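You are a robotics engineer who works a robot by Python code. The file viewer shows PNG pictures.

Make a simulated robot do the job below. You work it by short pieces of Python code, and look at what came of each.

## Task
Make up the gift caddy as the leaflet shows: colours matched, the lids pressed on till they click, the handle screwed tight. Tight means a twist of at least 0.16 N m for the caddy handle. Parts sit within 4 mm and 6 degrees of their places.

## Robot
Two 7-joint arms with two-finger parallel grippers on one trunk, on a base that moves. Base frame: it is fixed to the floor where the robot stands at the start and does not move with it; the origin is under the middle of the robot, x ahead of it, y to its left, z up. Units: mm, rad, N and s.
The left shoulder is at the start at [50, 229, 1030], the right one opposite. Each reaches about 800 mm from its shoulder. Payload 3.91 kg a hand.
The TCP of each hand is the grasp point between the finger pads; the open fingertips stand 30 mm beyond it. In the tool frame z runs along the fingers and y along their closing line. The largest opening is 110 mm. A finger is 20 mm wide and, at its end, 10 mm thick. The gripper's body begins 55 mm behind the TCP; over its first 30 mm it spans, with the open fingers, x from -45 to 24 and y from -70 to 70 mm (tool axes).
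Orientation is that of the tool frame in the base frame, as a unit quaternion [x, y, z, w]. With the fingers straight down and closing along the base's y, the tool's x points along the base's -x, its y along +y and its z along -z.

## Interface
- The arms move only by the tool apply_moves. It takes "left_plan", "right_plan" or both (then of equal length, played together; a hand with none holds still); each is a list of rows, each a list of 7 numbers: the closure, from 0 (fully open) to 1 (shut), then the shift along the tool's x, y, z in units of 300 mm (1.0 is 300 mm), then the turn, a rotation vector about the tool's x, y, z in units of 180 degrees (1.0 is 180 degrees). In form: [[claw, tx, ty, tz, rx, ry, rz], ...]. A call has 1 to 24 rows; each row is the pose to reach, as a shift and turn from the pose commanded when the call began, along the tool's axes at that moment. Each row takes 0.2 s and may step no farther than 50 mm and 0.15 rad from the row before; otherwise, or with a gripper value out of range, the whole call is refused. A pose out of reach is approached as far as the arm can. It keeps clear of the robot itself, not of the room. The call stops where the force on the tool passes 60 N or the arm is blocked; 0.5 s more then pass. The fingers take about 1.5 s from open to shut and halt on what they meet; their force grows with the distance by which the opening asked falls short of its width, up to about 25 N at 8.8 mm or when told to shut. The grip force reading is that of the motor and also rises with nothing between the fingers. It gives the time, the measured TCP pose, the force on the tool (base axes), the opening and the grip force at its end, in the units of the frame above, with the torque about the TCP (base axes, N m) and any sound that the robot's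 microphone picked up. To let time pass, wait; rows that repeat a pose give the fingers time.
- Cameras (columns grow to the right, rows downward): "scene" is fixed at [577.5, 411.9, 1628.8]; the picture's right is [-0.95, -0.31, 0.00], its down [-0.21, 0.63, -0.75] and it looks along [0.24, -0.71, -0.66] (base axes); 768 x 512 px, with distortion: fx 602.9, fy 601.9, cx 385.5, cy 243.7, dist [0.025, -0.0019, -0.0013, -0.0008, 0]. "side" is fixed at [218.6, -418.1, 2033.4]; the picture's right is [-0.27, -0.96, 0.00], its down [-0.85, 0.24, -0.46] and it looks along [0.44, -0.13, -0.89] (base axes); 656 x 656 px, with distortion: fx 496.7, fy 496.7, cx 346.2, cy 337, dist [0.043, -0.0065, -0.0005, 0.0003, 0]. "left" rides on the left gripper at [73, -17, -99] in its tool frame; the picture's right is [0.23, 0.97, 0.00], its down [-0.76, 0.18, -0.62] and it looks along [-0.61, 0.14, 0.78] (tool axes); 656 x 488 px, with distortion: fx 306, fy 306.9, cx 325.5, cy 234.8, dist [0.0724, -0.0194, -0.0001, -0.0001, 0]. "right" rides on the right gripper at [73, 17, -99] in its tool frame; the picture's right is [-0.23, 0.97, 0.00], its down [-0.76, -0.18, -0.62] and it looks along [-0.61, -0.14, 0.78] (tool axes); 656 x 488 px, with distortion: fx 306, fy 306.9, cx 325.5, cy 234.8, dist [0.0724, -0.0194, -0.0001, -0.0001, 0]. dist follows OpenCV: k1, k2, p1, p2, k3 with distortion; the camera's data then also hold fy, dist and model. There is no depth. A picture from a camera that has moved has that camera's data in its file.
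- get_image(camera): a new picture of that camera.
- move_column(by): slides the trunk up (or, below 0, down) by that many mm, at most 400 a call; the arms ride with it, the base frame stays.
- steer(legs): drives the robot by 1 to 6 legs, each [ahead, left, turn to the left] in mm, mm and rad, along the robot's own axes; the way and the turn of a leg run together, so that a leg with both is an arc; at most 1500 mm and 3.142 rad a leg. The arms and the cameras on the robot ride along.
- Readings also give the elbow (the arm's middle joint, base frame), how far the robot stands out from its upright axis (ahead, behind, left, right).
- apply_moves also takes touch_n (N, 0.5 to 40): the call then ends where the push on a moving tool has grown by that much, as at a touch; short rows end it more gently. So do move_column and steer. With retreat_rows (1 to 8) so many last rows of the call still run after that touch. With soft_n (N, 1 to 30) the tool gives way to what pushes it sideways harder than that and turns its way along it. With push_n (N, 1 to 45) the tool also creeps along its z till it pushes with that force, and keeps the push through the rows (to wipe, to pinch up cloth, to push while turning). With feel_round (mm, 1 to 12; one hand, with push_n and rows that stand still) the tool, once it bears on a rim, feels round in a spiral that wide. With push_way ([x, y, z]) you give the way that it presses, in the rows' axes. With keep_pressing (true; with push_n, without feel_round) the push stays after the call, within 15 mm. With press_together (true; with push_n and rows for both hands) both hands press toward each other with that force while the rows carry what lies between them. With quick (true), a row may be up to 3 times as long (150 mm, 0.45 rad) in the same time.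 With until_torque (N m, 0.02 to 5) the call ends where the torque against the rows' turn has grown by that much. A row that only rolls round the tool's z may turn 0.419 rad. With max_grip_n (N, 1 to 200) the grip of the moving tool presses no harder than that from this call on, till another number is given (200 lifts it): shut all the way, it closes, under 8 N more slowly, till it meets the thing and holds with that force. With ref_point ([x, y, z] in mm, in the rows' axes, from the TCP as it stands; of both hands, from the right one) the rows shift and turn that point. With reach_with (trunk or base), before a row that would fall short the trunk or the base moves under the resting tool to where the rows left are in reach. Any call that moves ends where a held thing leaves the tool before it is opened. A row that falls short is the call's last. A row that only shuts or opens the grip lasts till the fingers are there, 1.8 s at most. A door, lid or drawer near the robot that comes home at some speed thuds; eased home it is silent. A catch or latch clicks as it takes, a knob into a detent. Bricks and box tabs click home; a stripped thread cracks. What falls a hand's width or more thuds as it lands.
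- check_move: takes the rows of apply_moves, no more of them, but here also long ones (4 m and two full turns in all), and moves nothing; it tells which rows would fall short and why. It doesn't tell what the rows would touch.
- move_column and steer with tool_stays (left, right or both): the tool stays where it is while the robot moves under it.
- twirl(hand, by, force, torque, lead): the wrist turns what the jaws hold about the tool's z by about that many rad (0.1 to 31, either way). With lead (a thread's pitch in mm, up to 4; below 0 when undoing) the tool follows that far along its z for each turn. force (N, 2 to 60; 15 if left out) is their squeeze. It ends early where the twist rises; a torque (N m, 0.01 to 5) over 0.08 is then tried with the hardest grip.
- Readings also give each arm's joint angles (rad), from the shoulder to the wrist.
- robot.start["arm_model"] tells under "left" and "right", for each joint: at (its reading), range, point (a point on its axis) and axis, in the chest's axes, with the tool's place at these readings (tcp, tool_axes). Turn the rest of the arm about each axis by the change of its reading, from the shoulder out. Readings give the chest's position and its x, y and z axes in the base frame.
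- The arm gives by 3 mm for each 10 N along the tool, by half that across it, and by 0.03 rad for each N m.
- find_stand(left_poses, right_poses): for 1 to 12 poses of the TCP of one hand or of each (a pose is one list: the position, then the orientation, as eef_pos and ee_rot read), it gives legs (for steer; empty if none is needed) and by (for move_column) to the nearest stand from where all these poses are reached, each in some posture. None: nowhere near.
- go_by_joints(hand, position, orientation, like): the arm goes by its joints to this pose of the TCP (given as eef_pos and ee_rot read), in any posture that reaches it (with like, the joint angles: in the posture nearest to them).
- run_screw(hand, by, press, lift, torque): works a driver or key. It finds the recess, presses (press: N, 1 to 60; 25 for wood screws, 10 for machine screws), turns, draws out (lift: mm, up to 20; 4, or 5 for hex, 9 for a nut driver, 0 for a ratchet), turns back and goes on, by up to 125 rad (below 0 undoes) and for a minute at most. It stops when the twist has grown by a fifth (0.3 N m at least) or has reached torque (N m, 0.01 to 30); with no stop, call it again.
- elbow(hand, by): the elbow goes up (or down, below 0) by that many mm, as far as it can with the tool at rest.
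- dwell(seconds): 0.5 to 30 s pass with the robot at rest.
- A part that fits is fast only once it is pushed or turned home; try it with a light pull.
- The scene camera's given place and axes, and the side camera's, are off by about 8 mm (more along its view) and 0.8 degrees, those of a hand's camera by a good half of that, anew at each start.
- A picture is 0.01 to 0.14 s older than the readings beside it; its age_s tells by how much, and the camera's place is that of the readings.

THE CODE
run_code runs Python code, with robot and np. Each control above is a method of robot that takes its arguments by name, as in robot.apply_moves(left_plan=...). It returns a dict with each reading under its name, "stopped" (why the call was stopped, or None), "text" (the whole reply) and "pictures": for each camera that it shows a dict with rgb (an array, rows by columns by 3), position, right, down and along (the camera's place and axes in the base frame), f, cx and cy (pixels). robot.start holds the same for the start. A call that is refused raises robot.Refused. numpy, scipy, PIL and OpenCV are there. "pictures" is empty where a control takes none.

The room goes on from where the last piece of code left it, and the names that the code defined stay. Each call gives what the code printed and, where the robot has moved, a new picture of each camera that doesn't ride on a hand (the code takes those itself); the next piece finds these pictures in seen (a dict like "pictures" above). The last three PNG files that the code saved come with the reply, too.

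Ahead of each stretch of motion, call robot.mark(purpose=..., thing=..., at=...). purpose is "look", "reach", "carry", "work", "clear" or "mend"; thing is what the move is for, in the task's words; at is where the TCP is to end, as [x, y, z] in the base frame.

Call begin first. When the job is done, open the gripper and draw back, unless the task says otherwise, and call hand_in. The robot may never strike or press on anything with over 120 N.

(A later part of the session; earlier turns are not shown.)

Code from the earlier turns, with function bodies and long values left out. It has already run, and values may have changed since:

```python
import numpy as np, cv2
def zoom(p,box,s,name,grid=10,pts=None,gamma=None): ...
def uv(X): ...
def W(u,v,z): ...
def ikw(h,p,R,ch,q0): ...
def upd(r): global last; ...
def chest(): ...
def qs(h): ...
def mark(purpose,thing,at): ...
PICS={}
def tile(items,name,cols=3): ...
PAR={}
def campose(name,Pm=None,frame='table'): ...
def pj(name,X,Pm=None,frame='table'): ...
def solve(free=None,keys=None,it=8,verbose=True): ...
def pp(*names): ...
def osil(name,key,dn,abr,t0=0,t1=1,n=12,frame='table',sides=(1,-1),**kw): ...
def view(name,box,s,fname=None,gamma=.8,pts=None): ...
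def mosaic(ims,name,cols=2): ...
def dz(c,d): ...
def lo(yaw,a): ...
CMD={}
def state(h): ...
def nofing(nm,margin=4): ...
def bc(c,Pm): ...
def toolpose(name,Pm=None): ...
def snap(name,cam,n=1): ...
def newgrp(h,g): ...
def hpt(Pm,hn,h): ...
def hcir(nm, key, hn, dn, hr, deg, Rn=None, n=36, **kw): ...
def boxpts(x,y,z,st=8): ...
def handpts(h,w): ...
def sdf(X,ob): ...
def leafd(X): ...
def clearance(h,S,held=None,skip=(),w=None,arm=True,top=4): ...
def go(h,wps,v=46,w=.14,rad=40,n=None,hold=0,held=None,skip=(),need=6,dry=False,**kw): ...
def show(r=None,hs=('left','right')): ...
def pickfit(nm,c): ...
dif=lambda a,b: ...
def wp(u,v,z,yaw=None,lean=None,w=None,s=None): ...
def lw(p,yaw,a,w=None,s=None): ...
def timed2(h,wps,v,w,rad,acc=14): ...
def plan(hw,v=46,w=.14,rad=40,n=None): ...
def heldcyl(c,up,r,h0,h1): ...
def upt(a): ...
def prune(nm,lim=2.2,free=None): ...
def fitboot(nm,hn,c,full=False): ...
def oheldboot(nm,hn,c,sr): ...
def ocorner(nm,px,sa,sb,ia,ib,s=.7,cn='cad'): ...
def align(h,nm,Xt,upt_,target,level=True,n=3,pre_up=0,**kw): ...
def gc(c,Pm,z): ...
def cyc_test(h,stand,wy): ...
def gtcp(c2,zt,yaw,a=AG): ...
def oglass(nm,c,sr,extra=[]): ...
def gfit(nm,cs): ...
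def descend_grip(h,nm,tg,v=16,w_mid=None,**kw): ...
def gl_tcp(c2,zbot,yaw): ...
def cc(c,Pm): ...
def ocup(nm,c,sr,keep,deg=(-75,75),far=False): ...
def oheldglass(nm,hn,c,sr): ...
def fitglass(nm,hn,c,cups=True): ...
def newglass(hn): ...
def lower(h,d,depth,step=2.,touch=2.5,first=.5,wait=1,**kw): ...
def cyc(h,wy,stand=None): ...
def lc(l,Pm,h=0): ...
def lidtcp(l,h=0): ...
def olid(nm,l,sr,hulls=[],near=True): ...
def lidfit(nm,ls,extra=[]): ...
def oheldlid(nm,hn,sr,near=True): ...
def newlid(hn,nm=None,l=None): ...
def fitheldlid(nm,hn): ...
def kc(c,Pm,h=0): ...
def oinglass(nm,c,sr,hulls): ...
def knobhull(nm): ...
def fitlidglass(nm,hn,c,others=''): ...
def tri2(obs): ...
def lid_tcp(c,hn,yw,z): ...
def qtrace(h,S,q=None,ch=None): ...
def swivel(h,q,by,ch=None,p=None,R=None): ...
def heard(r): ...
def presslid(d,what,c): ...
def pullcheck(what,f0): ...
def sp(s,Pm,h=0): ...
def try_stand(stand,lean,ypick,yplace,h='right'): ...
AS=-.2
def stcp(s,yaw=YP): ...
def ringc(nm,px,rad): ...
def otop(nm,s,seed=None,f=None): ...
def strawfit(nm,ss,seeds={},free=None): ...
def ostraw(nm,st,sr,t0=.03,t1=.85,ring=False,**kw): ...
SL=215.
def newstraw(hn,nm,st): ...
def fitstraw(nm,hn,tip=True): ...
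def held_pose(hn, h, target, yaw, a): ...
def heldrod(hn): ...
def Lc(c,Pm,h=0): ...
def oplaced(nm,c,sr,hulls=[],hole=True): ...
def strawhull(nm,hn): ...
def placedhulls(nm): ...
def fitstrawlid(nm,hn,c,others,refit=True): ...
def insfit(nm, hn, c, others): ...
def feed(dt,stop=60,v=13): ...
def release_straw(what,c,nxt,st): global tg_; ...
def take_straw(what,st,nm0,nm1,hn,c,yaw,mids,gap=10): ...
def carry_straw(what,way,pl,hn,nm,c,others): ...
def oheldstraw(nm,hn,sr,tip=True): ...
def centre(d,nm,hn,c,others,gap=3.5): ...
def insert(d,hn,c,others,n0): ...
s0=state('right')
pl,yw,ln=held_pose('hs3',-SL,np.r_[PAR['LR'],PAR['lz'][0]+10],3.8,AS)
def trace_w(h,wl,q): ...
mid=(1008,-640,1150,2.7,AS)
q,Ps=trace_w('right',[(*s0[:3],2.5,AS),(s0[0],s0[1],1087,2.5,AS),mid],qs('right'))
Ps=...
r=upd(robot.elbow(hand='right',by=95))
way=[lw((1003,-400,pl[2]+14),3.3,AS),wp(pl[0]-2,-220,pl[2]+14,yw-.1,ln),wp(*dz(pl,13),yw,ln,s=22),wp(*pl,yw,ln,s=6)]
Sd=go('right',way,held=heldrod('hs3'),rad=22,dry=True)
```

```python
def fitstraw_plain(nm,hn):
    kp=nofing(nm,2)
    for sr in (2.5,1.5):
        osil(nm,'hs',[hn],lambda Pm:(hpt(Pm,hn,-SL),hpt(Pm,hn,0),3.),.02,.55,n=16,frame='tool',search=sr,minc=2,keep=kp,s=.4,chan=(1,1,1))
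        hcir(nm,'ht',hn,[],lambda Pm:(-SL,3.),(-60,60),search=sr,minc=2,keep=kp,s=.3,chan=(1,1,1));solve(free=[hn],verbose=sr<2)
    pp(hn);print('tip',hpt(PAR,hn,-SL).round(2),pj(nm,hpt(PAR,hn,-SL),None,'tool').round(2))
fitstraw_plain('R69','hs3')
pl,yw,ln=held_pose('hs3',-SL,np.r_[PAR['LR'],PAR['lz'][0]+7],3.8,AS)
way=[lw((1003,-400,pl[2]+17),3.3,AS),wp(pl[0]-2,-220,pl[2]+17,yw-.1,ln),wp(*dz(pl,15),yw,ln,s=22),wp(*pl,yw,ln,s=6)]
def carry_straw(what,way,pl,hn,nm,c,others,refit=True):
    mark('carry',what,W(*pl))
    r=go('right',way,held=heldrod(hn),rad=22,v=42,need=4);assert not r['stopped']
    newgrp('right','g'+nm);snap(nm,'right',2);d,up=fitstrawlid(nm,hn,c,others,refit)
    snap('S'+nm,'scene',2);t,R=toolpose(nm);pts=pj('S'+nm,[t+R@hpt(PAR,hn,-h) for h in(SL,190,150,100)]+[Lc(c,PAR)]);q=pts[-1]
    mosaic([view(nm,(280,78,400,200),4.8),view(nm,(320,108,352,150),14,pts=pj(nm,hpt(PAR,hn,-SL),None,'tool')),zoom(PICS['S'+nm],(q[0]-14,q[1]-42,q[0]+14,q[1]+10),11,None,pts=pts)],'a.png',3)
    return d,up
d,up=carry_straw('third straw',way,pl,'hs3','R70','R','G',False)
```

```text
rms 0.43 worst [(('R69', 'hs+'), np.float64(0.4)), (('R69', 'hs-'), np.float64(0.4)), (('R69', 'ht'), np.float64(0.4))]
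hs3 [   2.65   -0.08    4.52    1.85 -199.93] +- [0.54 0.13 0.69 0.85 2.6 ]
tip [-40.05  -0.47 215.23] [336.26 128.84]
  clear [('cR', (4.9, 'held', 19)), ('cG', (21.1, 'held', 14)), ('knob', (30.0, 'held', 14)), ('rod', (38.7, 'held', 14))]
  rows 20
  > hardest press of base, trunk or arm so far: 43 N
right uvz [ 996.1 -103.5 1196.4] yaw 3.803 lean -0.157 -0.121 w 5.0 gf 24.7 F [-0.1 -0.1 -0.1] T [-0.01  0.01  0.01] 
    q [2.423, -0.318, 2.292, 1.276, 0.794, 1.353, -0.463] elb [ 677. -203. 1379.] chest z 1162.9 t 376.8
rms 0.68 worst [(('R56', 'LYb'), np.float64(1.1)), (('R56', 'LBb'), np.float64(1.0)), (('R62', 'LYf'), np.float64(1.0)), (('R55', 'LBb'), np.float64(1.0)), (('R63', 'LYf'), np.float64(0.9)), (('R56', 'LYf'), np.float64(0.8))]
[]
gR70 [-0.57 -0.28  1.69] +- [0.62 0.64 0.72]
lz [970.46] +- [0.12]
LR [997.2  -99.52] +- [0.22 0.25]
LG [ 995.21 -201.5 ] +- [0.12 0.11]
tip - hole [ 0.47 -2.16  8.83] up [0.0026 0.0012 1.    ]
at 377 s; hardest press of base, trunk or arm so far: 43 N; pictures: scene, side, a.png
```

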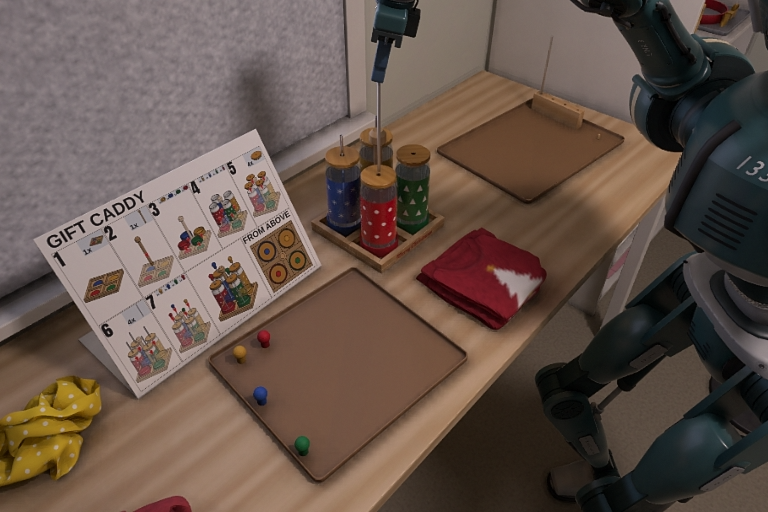

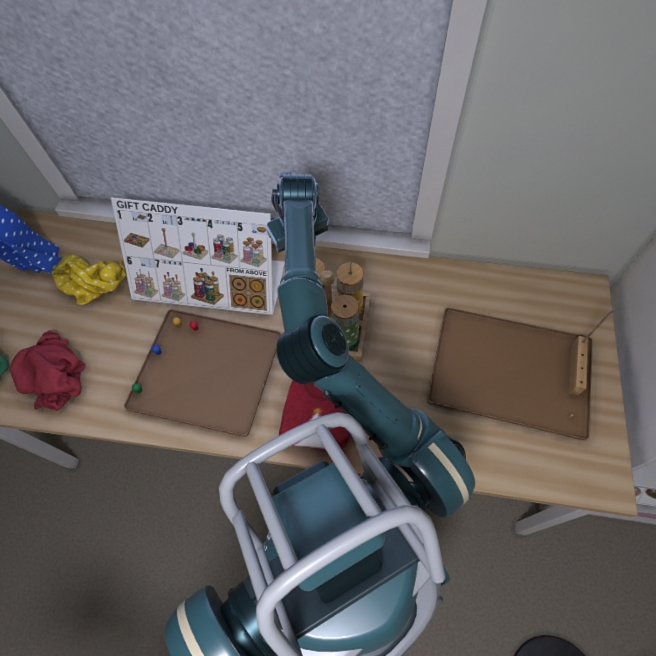

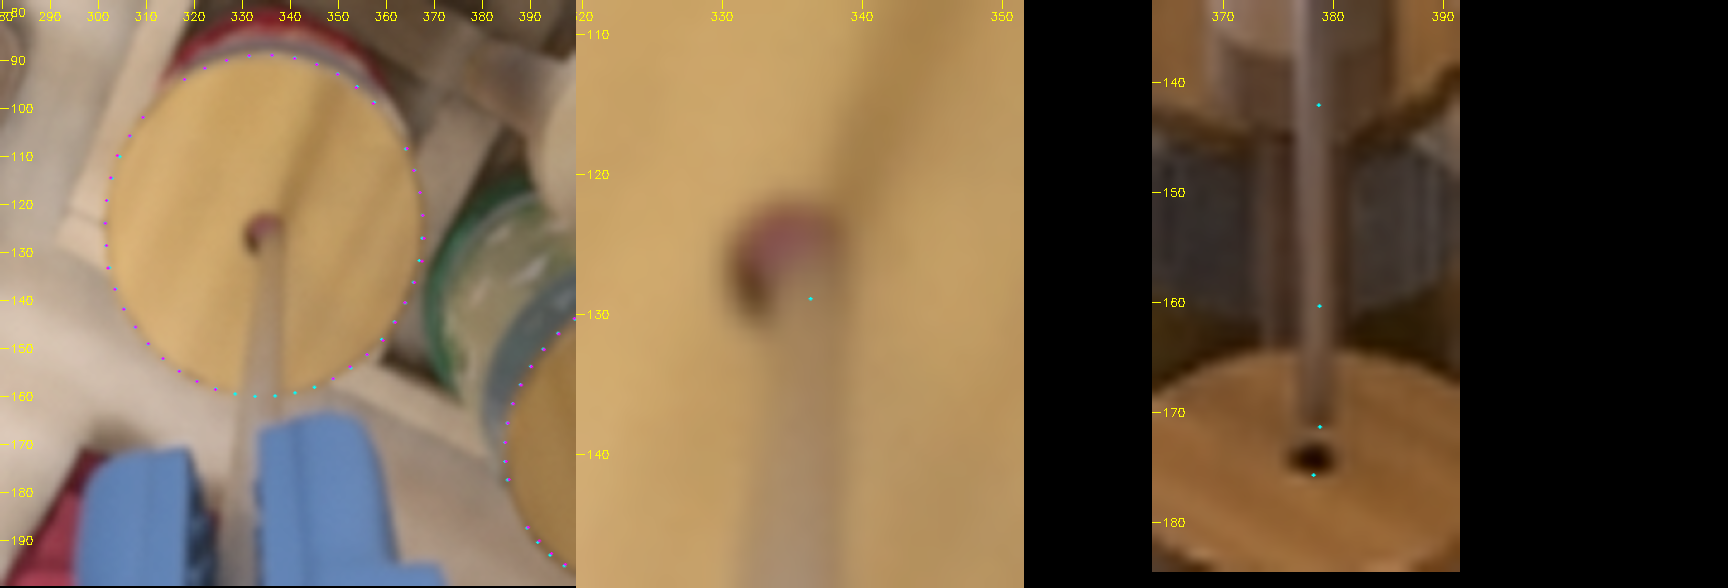

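```python
mark('work','third straw',W(995,-101,1020))
d,up=centre(d,'R71','hs3','R','G')
im0=view('R71',(320,108,352,150),14,'b.png')
if np.linalg.norm(d[:2])<1.2: dt=insert(d,'hs3','R','G',72)
```

```text
> hardest press of base, trunk or arm so far: 43 N
right uvz [ 994.8 -102.7 1192. ] yaw 3.805 lean -0.158 -0.122 w 5.0 gf 24.8 F [ 0.1 -0.4 -0.5] T [-0.01 -0.    0.  ] 
    q [2.416, -0.325, 2.295, 1.285, 0.801, 1.342, -0.463] elb [ 676. -200. 1377.] chest z 1162.9 t 377.6
rms 0.66 worst [(('R56', 'LYb'), np.float64(1.1)), (('R56', 'LBb'), np.float64(1.0)), (('R62', 'LYf'), np.float64(1.0)), (('R55', 'LBb'), np.float64(1.0)), (('R63', 'LYf'), np.float64(0.9)), (('R70', 'LGb'), np.float64(0.8))]
[]
gR70 [-0.63 -0.28  1.68] +- [0.16 0.2  0.43]
lz [970.46] +- [0.12]
LR [997.09 -99.52] +- [0.16 0.19]
LG [ 995.21 -201.5 ] +- [0.12 0.11]
tip - hole [0.06 0.4  3.79] up [0.0002 0.0002 1.    ]
  > hardest press of base, trunk or arm so far: 43 N
right uvz [ 995.4 -102.1 1152. ] yaw 3.805 lean -0.157 -0.121 w 5.0 gf 25.5 F [-0.6 -0.1 -0.5] T [ 0.02  0.04 -0.01] 
    q [2.395, -0.333, 2.342, 1.375, 0.817, 1.232, -0.494] elb [ 674. -194. 1372.] chest z 1162.5 t 380.3
None []
rms 0.56 worst [(('R72', 'LGb'), np.float64(0.9)), (('R70', 'LGb'), np.float64(0.8)), (('R72', 'Lxf'), np.float64(0.8)), (('R71', 'LGb'), np.float64(0.7)), (('R72', 'LGf'), np.float64(0.6)), (('R71', 'LRf'), np.float64(0.6))]
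lid moved [0.05 0.18] line-lid rest [-0.04 -0.44] top-lid [  0.2   -0.27 178.61] up [0.0014 0.0009 1.    ]
  > hardest press of base, trunk or arm so far: 43 N
right uvz [ 994.8 -101.3 1027.7] yaw 3.805 lean -0.157 -0.121 w 5.0 gf 24.9 F [-0.2  0.2 -0.8] T [ 0.01 -0.03  0.  ] 
    q [2.234, -0.335, 2.429, 1.525, 0.962, 0.953, -0.613] elb [ 691. -169. 1335.] chest z 1162.5 t 383.1
rms 0.72 worst [(('R73', 'LGf'), np.float64(1.4)), (('R73', 'Lxb'), np.float64(1.0)), (('R73', 'Lxf'), np.float64(1.0)), (('R73', 'LGb'), np.float64(0.9)), (('R70', 'LGb'), np.float64(0.8)), (('R73', 'LGh'), np.float64(0.7))]
lid moved [ 0.72 -0.  ] line-lid rest [1.13 0.29] top-lid [ 1.2   0.31 54.15] up [0.0011 0.0004 1.    ]
STOPPED: stopped in row 6 (right hand): the force on the tool changed by as much as was asked; the commanded pose now l
  > hardest press of base, trunk or arm so far: 43 N
right uvz [ 994.5 -101.  1019.7] yaw 3.805 lean -0.158 -0.122 w 5.0 gf 25.1 F [-0.3  0.3  0.4] T [0.01 0.04 0.01] 
    q [2.232, -0.326, 2.456, 1.534, 0.953, 0.922, -0.611] elb [ 698. -173. 1334.] chest z 1162.5 t 384.7
stopped in row 6 (right hand): the force on the tool changed by as much as was asked; the commanded pose now lies on the row's line, as far along as the tool got []
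rms 0.73 worst [(('R74', 'LGf'), np.float64(1.2)), (('R74', 'LGh'), np.float64(1.2)), (('R74', 'Lxf'), np.float64(1.0)), (('R74', 'Lxb'), np.float64(1.0)), (('R70', 'LGb'), np.float64(0.8)), (('R71', 'LGb'), np.float64(0.7))]
lid moved [-0.15 -0.04] line-lid rest [-1.01  0.33] top-lid [-0.97  0.34 45.33] up [0.0008 0.0003 1.    ]
at 385 s; hardest press of base, trunk or arm so far: 43 N; pictures: scene, side, b.png, a.png
```

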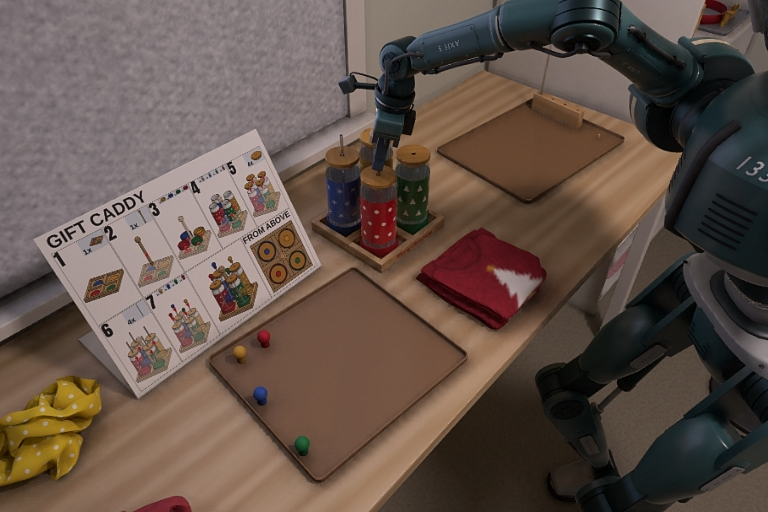

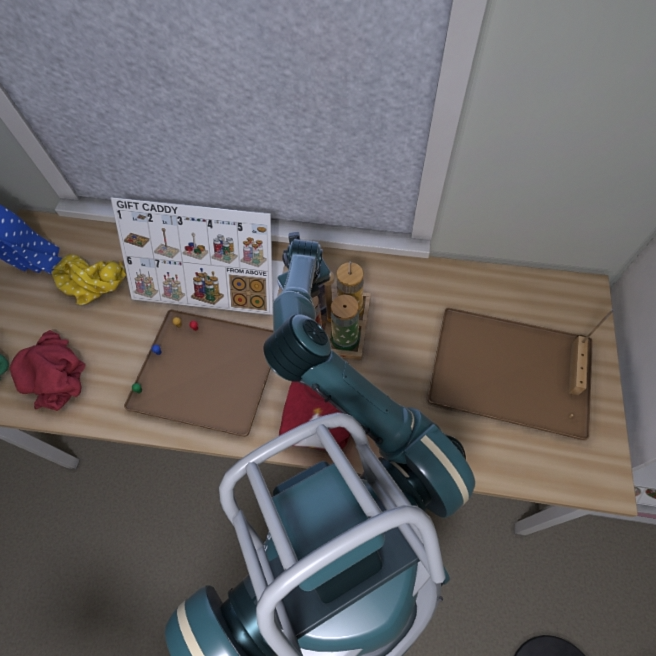

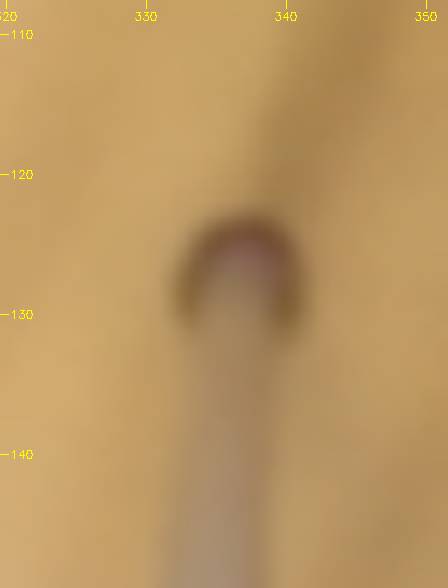

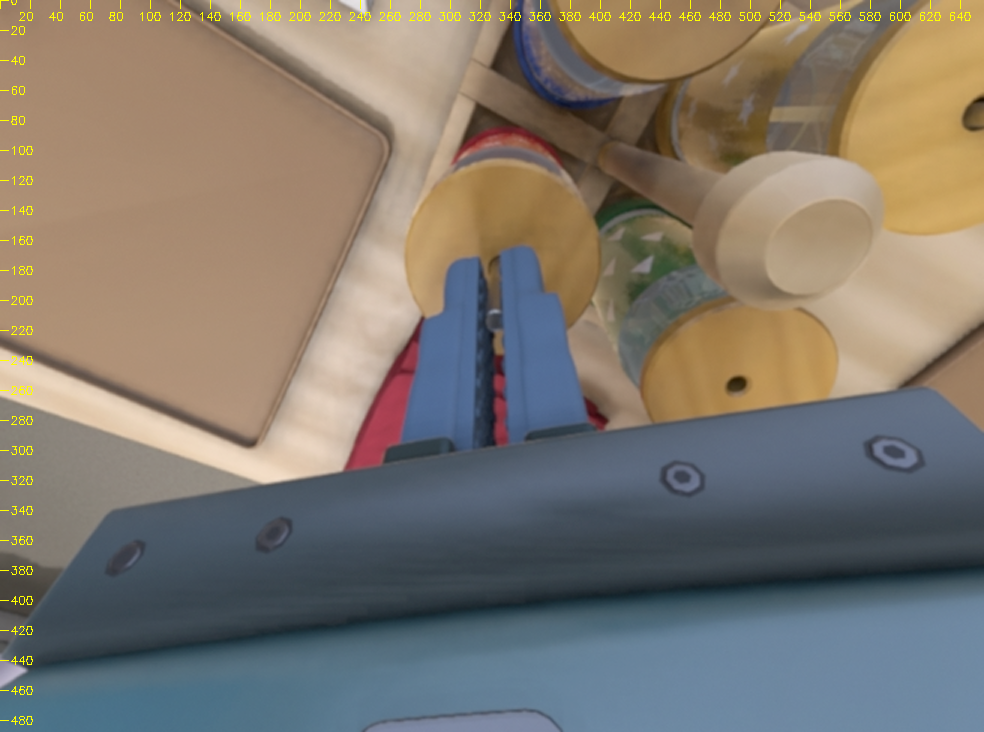

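```python
release_straw('third straw','R','fourth straw','st1')
newgrp('right','gR75');snap('R75','right',2)
strawfit('R75',['st1'],free=[])
view('R75',(270,80,390,210),5,'a.png',pts=np.vstack([pj('R75',[sp('st%d'%i,PAR,-h) for h in(0,163)]) for i in(1,)]));
assert np.abs(PAR['gR75']).max()<3
way,pl=take_straw('fourth straw','st1','R75','R76','hs4','G',3.5,lambda s0,pl,yw,ln:[lw((s0[0]-12,s0[1]+110,1135),2.6,AS),lw((1005,-400,pl[2]+14),3.2,AS)])
```

```text
> hardest press of base, trunk or arm so far: 43 N
right uvz [ 994.5 -101.  1019.7] yaw 3.805 lean -0.158 -0.122 w 26.1 gf 0.0 F [ 0.6 -0.5 -0.3] T [ 0.    0.04 -0.02] 
    q [2.232, -0.326, 2.456, 1.534, 0.953, 0.922, -0.611] elb [ 698. -173. 1334.] chest z 1162.5 t 385.5
  clear [('xR', (8.7, 'tip', 0)), ('s1', (18.3, 'tip', 23)), ('cR', (20.6, 'tip', 0)), ('knob', (24.5, 'finger', 1))]
  rows 24
  qmin [ 2.25 -0.36  1.3   0.73  0.77  0.92 -0.64] qmax [ 2.68  1.13  2.44  1.92  0.94  1.26 -0.37] elb [ 848. -567. 1267.]
  clear [('xR', (8.7, 'tip', 0)), ('s1', (18.3, 'tip', 23)), ('cR', (20.6, 'tip', 0)), ('knob', (24.5, 'finger', 1))]
  rows 24
  > hardest press of base, trunk or arm so far: 43 N
right uvz [1047.6 -834.3 1046.2] yaw 2.499 lean -0.161 0.124 w 26.1 gf 0.1 F [0.1 1.  0.4] T [ 0.01 -0.01  0.  ] 
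    q [2.672, 1.121, 1.332, 0.757, 0.768, 1.203, -0.384] elb [ 847. -567. 1272.] chest z 1162.9 t 390.8
st1 pred [326.2 178.5] 5.7 found [328.1 176.3] 6.1
rms 0.63 worst [(('R75', 'st1s-'), np.float64(0.9)), (('R75', 'st1s+'), np.float64(0.5)), (('R75', 'st1c'), np.float64(0.2))]
[]
gR75 [0.01 1.23 0.25] +- [0.61 0.65 1.37]
  > hardest press of base, trunk or arm so far: 43 N
right uvz [1050.5 -832.4  999.6] yaw 2.497 lean -0.157 0.125 w 5.0 gf 24.4 F [-0.7  0.4  0.8] T [-0.01  0.02 -0.01] 
    q [2.604, 1.176, 1.445, 0.775, 0.754, 1.11, -0.384] elb [ 853. -572. 1250.] chest z 1162.9 t 392.6
[   3.9762152     0.            2.94162618    1.         -200.43485521]
  clear [('cG', (7.9, 'held', 27)), ('knob', (52.2, 'held', 27)), ('wall', (53.3, 'cam', 0)), ('rod', (60.7, 'held', 27))]
  rows 28
  qmin [ 2.4  -0.4   1.27  0.69  0.75  1.14 -0.65] qmax [ 2.71  1.16  2.    1.68  0.92  1.41 -0.38] elb [ 656. -191. 1373.]
at 393 s; hardest press of base, trunk or arm so far: 43 N; pictures: scene, side, a.png
```

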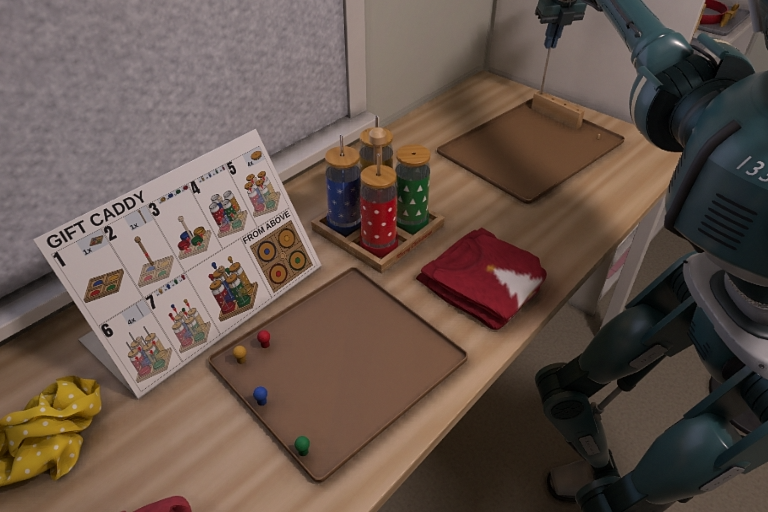

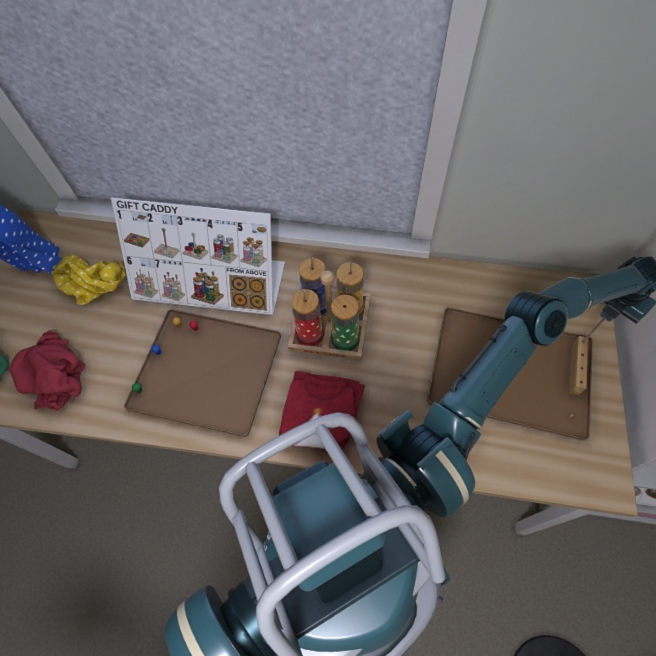

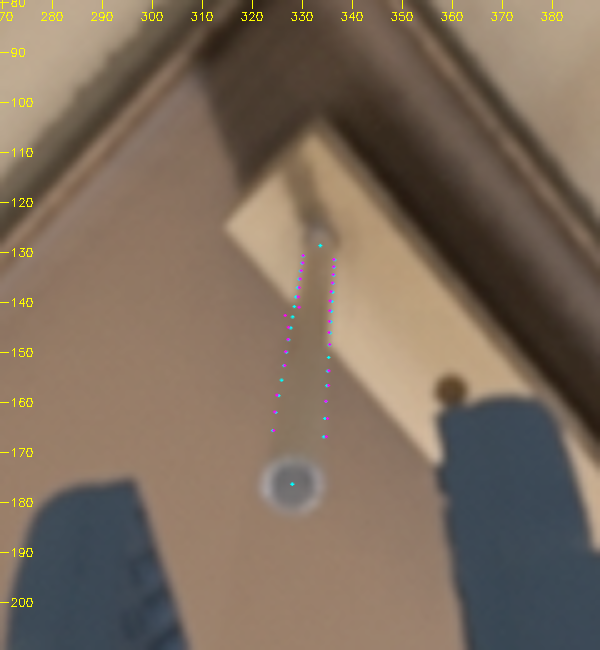

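```python
s0=state('right');pl,yw,ln=held_pose('hs4',-SL,np.r_[PAR['LG'],PAR['lz'][0]+7],3.5,AS)
mid=(1010,-640,1150,2.7,AS)
q,Ps=trace_w('right',[(*s0[:3],2.5,AS),(s0[0],s0[1],1087,2.5,AS),mid],qs('right'))
for by in (0,20,35,45):
    qq,Ps=swivel('right',q,by,p=W(*mid[:3]),R=lo(*mid[3:])) if by else (q,Ps);print(by,qq.round(2),uv(Ps[3]).round())
    q2,_=trace_w('right',[mid,(1005,-400,1212,3.2,AS),(*dz(pl,13),3.5,AS)],qq);trace_w('right',[(*pl,3.5,AS),(*dz(pl,-180),3.5,AS)],q2)
```

```text
qmin [ 2.54  0.38  1.24  0.65  0.76  1.12 -0.59] qmax [ 2.73  1.18  1.5   1.54  0.78  1.32 -0.34] elb [ 805. -384. 1394.]
0 [ 2.54  0.38  1.5   1.54  0.77  1.15 -0.59] [ 805. -384. 1394.]
  qmin [ 2.41 -0.4   1.5   1.53  0.76  1.15 -0.64] qmax [ 2.54  0.38  1.99  1.7   0.91  1.41 -0.49] elb [ 656. -193. 1375.]
  qmin [ 2.22 -0.4   2.01  1.56  0.92  0.93 -0.68] qmax [ 2.4  -0.36  2.26  1.81  1.15  1.38 -0.5 ] elb [ 689. -167. 1331.]
20 [ 2.68  0.38  1.59  1.54  0.57  1.07 -0.47] [ 782. -408. 1414.]
  qmin [ 2.54 -0.32  1.59  1.53  0.57  1.07 -0.51] qmax [ 2.68  0.38  2.19  1.7   0.74  1.3  -0.39] elb [ 655. -224. 1403.]
  qmin [ 2.32 -0.33  2.2   1.56  0.75  0.81 -0.59] qmax [ 2.53 -0.27  2.4   1.81  1.    1.27 -0.4 ] elb [ 701. -193. 1358.]
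35 [ 2.85  0.39  1.69  1.54  0.33  1.   -0.3 ] [ 756. -441. 1430.]
  qmin [ 2.67 -0.21  1.69  1.53  0.33  1.   -0.34] qmax [ 2.85  0.39  2.41  1.7   0.51  1.2  -0.24] elb [ 661. -264. 1429.]
  qmin [ 2.43 -0.21  2.42  1.56  0.52  0.67 -0.42] qmax [ 2.66 -0.13  2.57  1.81  0.73  1.16 -0.25] elb [ 719. -232. 1386.]
45 [ 2.98  0.41  1.76  1.54  0.13  0.97 -0.16] [ 738. -469. 1435.]
  qmin [ 2.75 -0.11  1.76  1.53  0.13  0.97 -0.19] qmax [ 2.98  0.41  2.56  1.7   0.33  1.14 -0.11] elb [ 670. -298. 1443.]
  qmin [ 2.43 -0.13  2.57  1.56  0.34  0.67 -0.42] qmax [ 2.74 -0.11  2.57  1.81  0.73  1.11 -0.12] elb [ 719. -232. 1386.]
at 393 s; hardest press of base, trunk or arm so far: 43 N; pictures: none, as the robot has not moved
```

```python
mark('carry','fourth straw',W(*pl))
r=go('right',[wp(s0[0],s0[1],s0[2]+85,s=17),lw(mid[:3],2.7,AS)],held=heldrod('hs4'),rad=22,v=42,need=5);assert not r['stopped']
snap('R77','right',2);fitstraw_plain('R77','hs4');view('R77',(315,105,355,165),10,'b.png')
pl,yw,ln=held_pose('hs4',-SL,np.r_[PAR['LG'],PAR['lz'][0]+7],3.5,AS)
way=[lw((1003,-400,pl[2]+16),3.2,AS),wp(*dz(pl,15),yw,ln,s=26),wp(*pl,yw,ln,s=6)]
d,up=carry_straw('fourth straw',way,pl,'hs4','R78','G','R',False)
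```

```text
clear [('wall', (53.3, 'cam', 0)), ('sill', (159.0, 'cam', 3)), ('cG', (396.9, 'body', 11)), ('cY', (404.9, 'body', 11))]
  rows 12
  > hardest press of base, trunk or arm so far: 43 N
right uvz [1009.3 -639.9 1149.6] yaw 2.697 lean -0.179 0.085 w 5.0 gf 24.8 F [-0.1 -0.8  0.5] T [ 0.02 -0.01 -0.03] 
    q [2.459, 0.389, 1.456, 1.553, 0.862, 1.201, -0.642] elb [ 816. -371. 1386.] chest z 1164.6 t 395.5
rms 0.41 worst [(('R77', 'hs-'), np.float64(0.5)), (('R77', 'hs+'), np.float64(0.4)), (('R77', 'ht'), np.float64(0.3))]
hs4 [   3.6    -0.02    2.97    1.71 -203.48] +- [0.54 0.13 0.69 0.85 2.58]
tip [-39.84  -0.38 213.53] [336.35 129.22]
  clear [('cG', (4.9, 'held', 17)), ('knob', (52.2, 'held', 17)), ('rod', (60.7, 'held', 17)), ('cY', (62.2, 'held', 17))]
  rows 18
  > hardest press of base, trunk or arm so far: 43 N
right uvz [ 990.7 -205.2 1196.3] yaw 3.502 lean -0.197 -0.075 w 5.0 gf 25.0 F [-0.3  1.1 -0.2] T [-0.01 -0.02 -0.01] 
    q [2.498, -0.358, 2.136, 1.569, 0.813, 1.299, -0.445] elb [ 655. -211. 1392.] chest z 1162.2 t 399.8
rms 0.66 worst [(('R56', 'LYb'), np.float64(1.1)), (('R62', 'LYf'), np.float64(1.0)), (('R56', 'LBb'), np.float64(1.0)), (('R55', 'LBb'), np.float64(1.0)), (('R63', 'LYf'), np.float64(0.9)), (('R78', 'LRb'), np.float64(0.8))]
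[]
gR78 [-0.43 -0.37  1.45] +- [0.61 0.61 0.65]
lz [970.37] +- [0.11]
LG [ 995.19 -201.56] +- [0.06 0.07]
LR [997.07 -99.5 ] +- [0.07 0.07]
tip - hole [ 0.2  -0.72 10.26] up [-0.005  -0.0051  1.    ]
at 400 s; hardest press of base, trunk or arm so far: 43 N; pictures: scene, side, b.png, a.png
```

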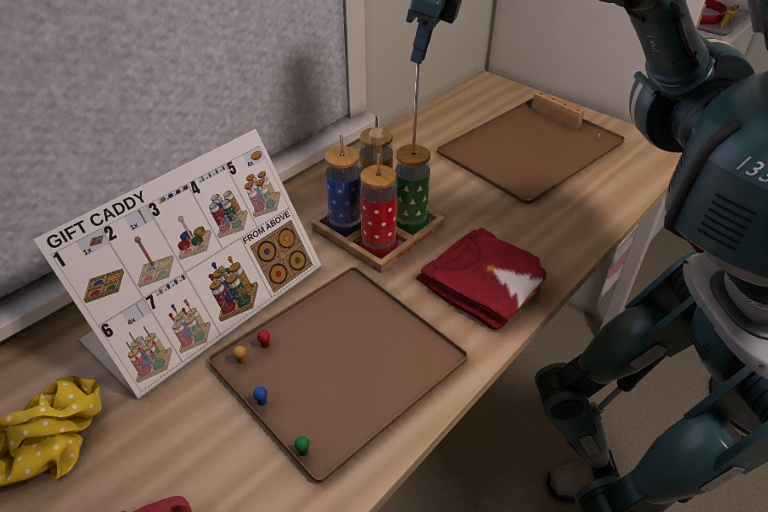

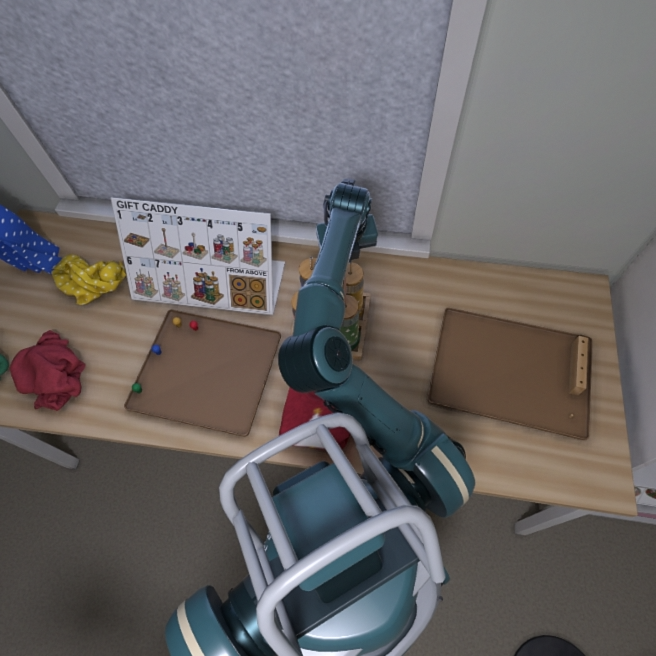

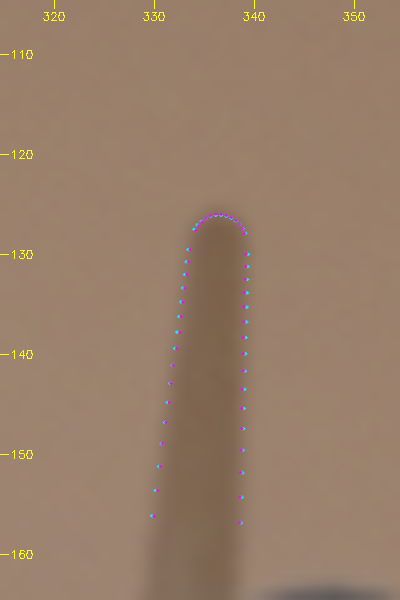

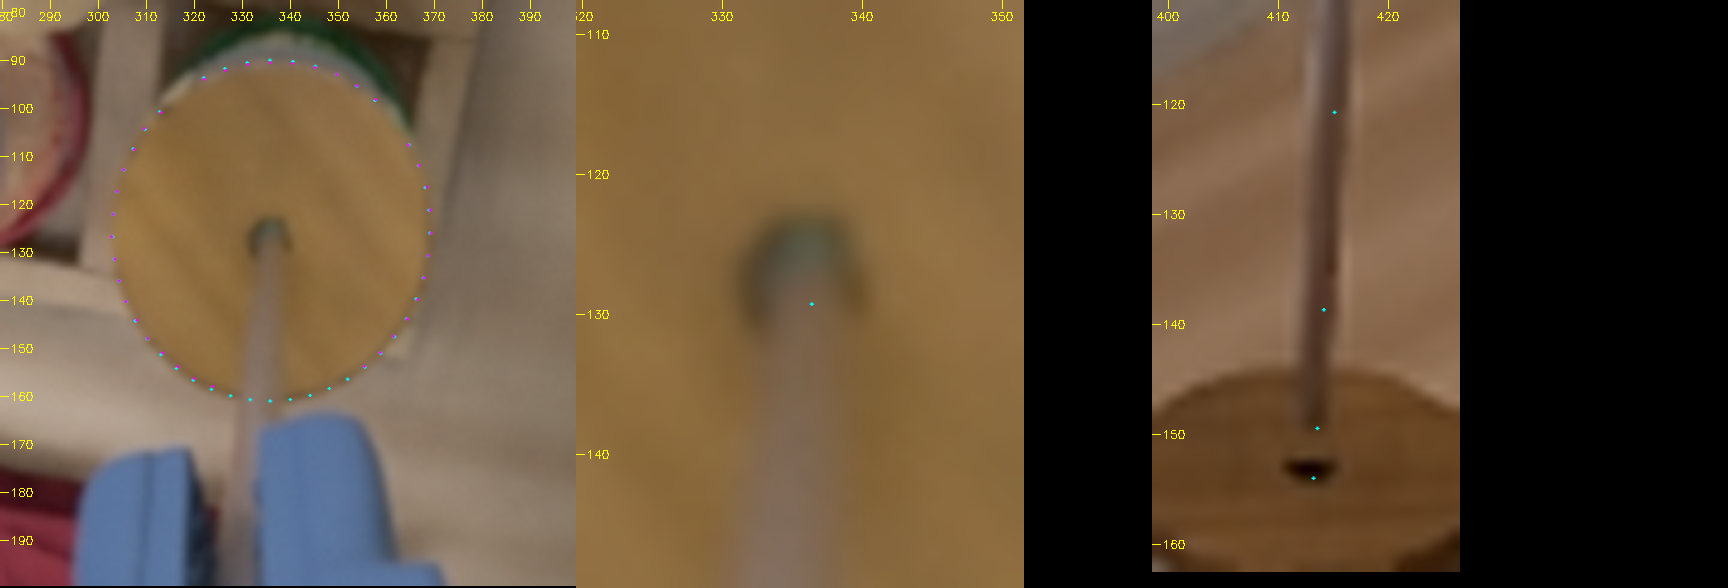

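```python
mark('work','fourth straw',W(991,-204,1019))
d,up=centre(d,'R79','hs4','G','R')
im0=view('R79',(320,108,352,150),14,'b.png')
if np.linalg.norm(d[:2])<1.2: dt=insert(d,'hs4','G','R',80)
```

```text
> hardest press of base, trunk or arm so far: 43 N
right uvz [ 990.4 -202.6 1188.8] yaw 3.502 lean -0.197 -0.075 w 5.0 gf 24.9 F [ 0.7 -1.2 -0.1] T [ 0.01 -0.04  0.04] 
    q [2.487, -0.363, 2.142, 1.583, 0.824, 1.281, -0.45] elb [ 652. -207. 1395.] chest z 1162.2 t 400.6
rms 0.67 worst [(('R56', 'LYb'), np.float64(1.1)), (('R62', 'LYf'), np.float64(1.0)), (('R56', 'LBb'), np.float64(1.0)), (('R79', 'LGb'), np.float64(1.0)), (('R55', 'LBb'), np.float64(1.0)), (('R63', 'LYf'), np.float64(0.9))]
[]
gR78 [-0.4  -0.43  1.65] +- [0.1  0.11 0.34]
lz [970.31] +- [0.11]
LG [ 995.18 -201.63] +- [0.06 0.07]
LR [997.07 -99.43] +- [0.07 0.07]
tip - hole [0.71 0.82 3.  ] up [-0.0051 -0.0055  1.    ]
  > hardest press of base, trunk or arm so far: 43 N
right uvz [ 990.1 -204.7 1148.6] yaw 3.502 lean -0.197 -0.075 w 5.0 gf 24.8 F [-0.1 -0.1  0.6] T [-0.    0.01 -0.01] 
    q [2.492, -0.342, 2.239, 1.674, 0.817, 1.14, -0.461] elb [ 661. -211. 1393.] chest z 1162.7 t 403.2
None []
rms 0.7 worst [(('R80', 'LRb'), np.float64(1.2)), (('R79', 'LGb'), np.float64(1.0)), (('R79', 'LRb'), np.float64(0.8)), (('R79', 'LGf'), np.float64(0.8)), (('R78', 'LRb'), np.float64(0.7)), (('R78', 'LGb'), np.float64(0.7))]
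lid moved [ 0.2  -0.26] line-lid rest [ 0.05 -1.16] top-lid [ -0.81  -2.22 177.73] up [-0.0048 -0.006   1.    ]
  > hardest press of base, trunk or arm so far: 43 N
right uvz [ 989.7 -201.1 1026.4] yaw 3.498 lean -0.191 -0.068 w 5.0 gf 25.8 F [ 0.6 -0.5 -0.2] T [-0.04 -0.03 -0.03] 
    q [2.335, -0.293, 2.379, 1.806, 0.988, 0.84, -0.581] elb [ 694. -192. 1360.] chest z 1161.9 t 406.0
rms 0.73 worst [(('R79', 'LGb'), np.float64(1.0)), (('R81', 'LRb'), np.float64(0.9)), (('R79', 'LRb'), np.float64(0.8)), (('R78', 'LRb'), np.float64(0.8)), (('R79', 'LGf'), np.float64(0.8)), (('R81', 'Lxf'), np.float64(0.7))]
lid moved [-1.24  1.01] line-lid rest [-1.91  1.69] top-lid [-1.93  1.74 53.47] up [-0.0004  0.0009  1.    ]
STOPPED: stopped in row 6 (right hand): the force on the tool changed by as much as was asked; the commanded pose now l
  > hardest press of base, trunk or arm so far: 43 N
right uvz [ 991.1 -204.1 1017.3] yaw 3.498 lean -0.191 -0.068 w 5.0 gf 25.1 F [ 0.4  0.1 -0.2] T [ 0.03 -0.03 -0.03] 
    q [2.321, -0.281, 2.388, 1.81, 1.002, 0.819, -0.595] elb [ 697. -194. 1358.] chest z 1161.9 t 407.6
stopped in row 6 (right hand): the force on the tool changed by as much as was asked; the commanded pose now lies on the row's line, as far along as the tool got []
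rms 0.75 worst [(('R82', 'Lxb'), np.float64(1.2)), (('R79', 'LGb'), np.float64(1.0)), (('R82', 'LRb'), np.float64(0.8)), (('R79', 'LRb'), np.float64(0.8)), (('R78', 'LRb'), np.float64(0.8)), (('R79', 'LGf'), np.float64(0.7))]
lid moved [-0.29  0.5 ] line-lid rest [-0.95  0.15] top-lid [-0.92  0.19 45.15] up [0.0006 0.0008 1.    ]
at 408 s; hardest press of base, trunk or arm so far: 43 N; pictures: scene, side, b.png, a.png
```

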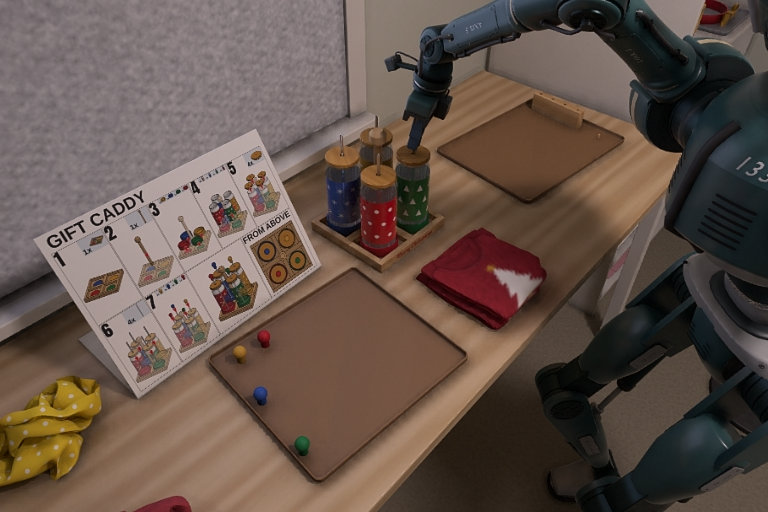

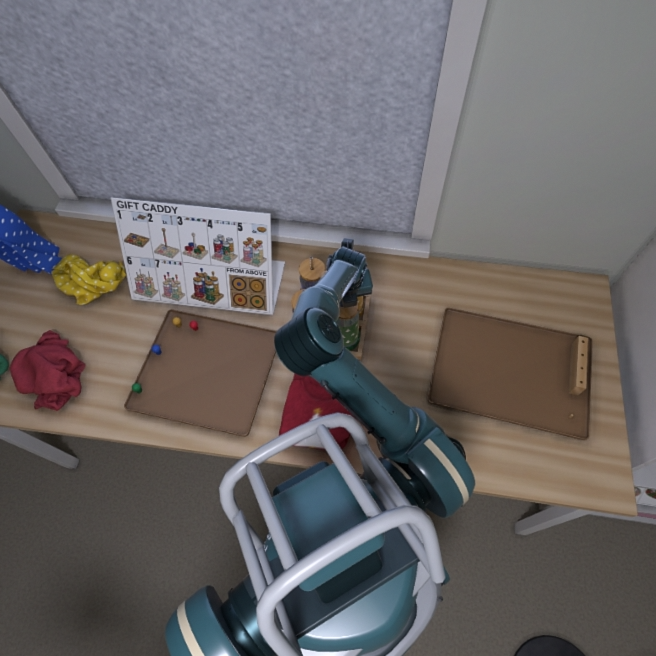

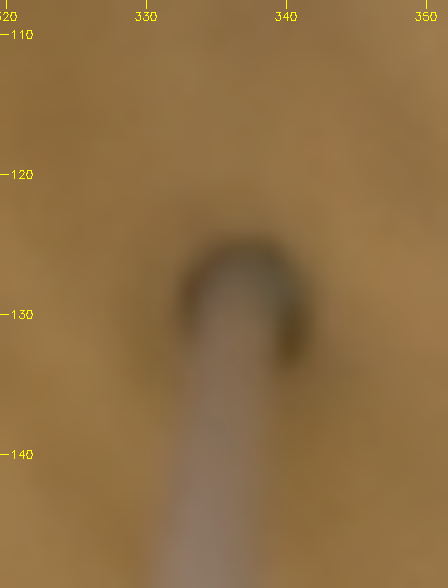

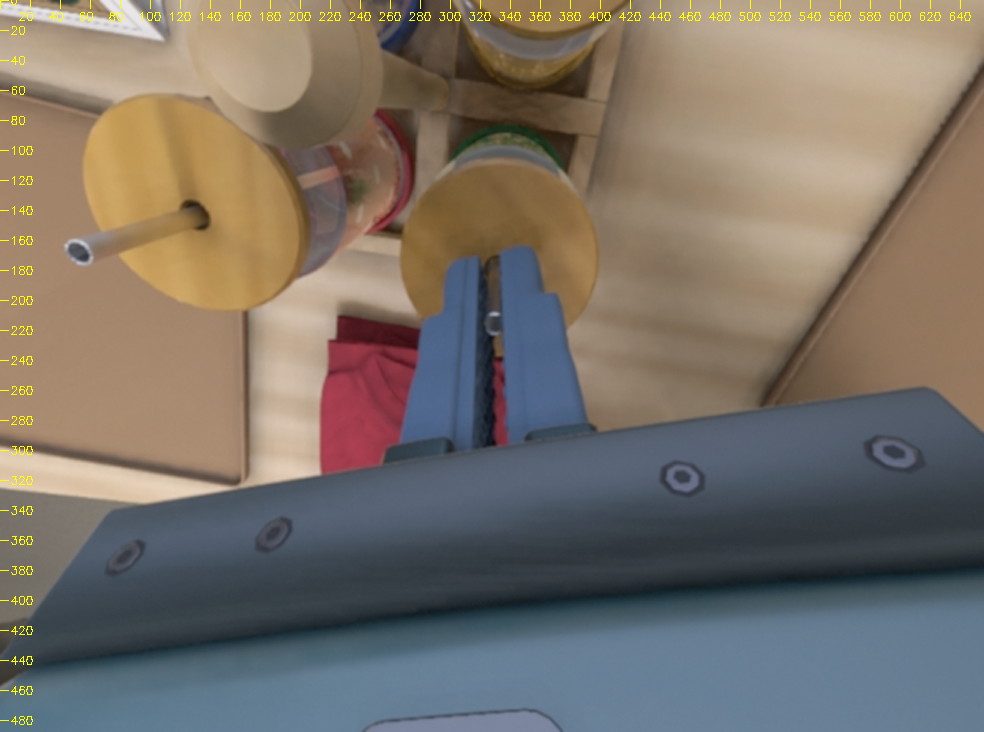

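```python
pp('tg','tb','ty','tr')
items=[]
for nm in ['L11','L30','L31','L32','L39','L43','L44','L47','L48','L51','L7','L8','L12','L15','L16']:
    o=campose(nm)[0]
    for t in ['tg','tb','ty','tr']:
        q=pj(nm,PAR[t]);dist=np.linalg.norm(o-PAR[t])
        if 25<q[0]<635 and 20<q[1]<330 and (campose(nm)[1]@(PAR[t]-o))[2]>0 and nofing(nm)(q[None])[0] and dist<300:
            print(nm,t,q.round(),round(dist),'elev',round(np.degrees(np.arcsin((o[2]-PAR[t][2])/dist))));items.append((PICS[nm],(q[0]-45,q[1]-55,q[0]+45,q[1]+35),3,20))
tile(items[:16],'a.png',4)
tile([(PICS['L43'],(520,220,656,420),5,20),(PICS['L30'],(470,225,656,380),4,20)],'b.png',2)
tile([(PICS['S60'],(130,215,320,400),5.5,20)],'c.png',1)
```

```text
tg [771.52 321.4  805.43] +- [0.61 0.67 0.93]
tb [888.06 306.63 805.54] +- [0.68 0.68 1.  ]
ty [980.16 276.57 804.59] +- [0.82 0.71 1.07]
tr [975.83 226.85 804.45] +- [0.76 0.63 1.01]
L11 tr [517. 146.] 151 elev 48
L43 tb [461. 122.] 169 elev 61
L44 tb [498. 146.] 142 elev 54
L44 ty [511. 296.] 208 elev 34
L47 tg [459.  73.] 160 elev 66
L47 tb [524. 247.] 230 elev 40
L48 tg [488.  91.] 130 elev 61
L48 tb [554. 286.] 209 elev 33
L7 tr [544. 277.] 233 elev 29
L8 tr [586. 273.] 245 elev 28
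at 408 s; hardest press of base, trunk or arm so far: 43 N; pictures: a.png, b.png, c.png
```

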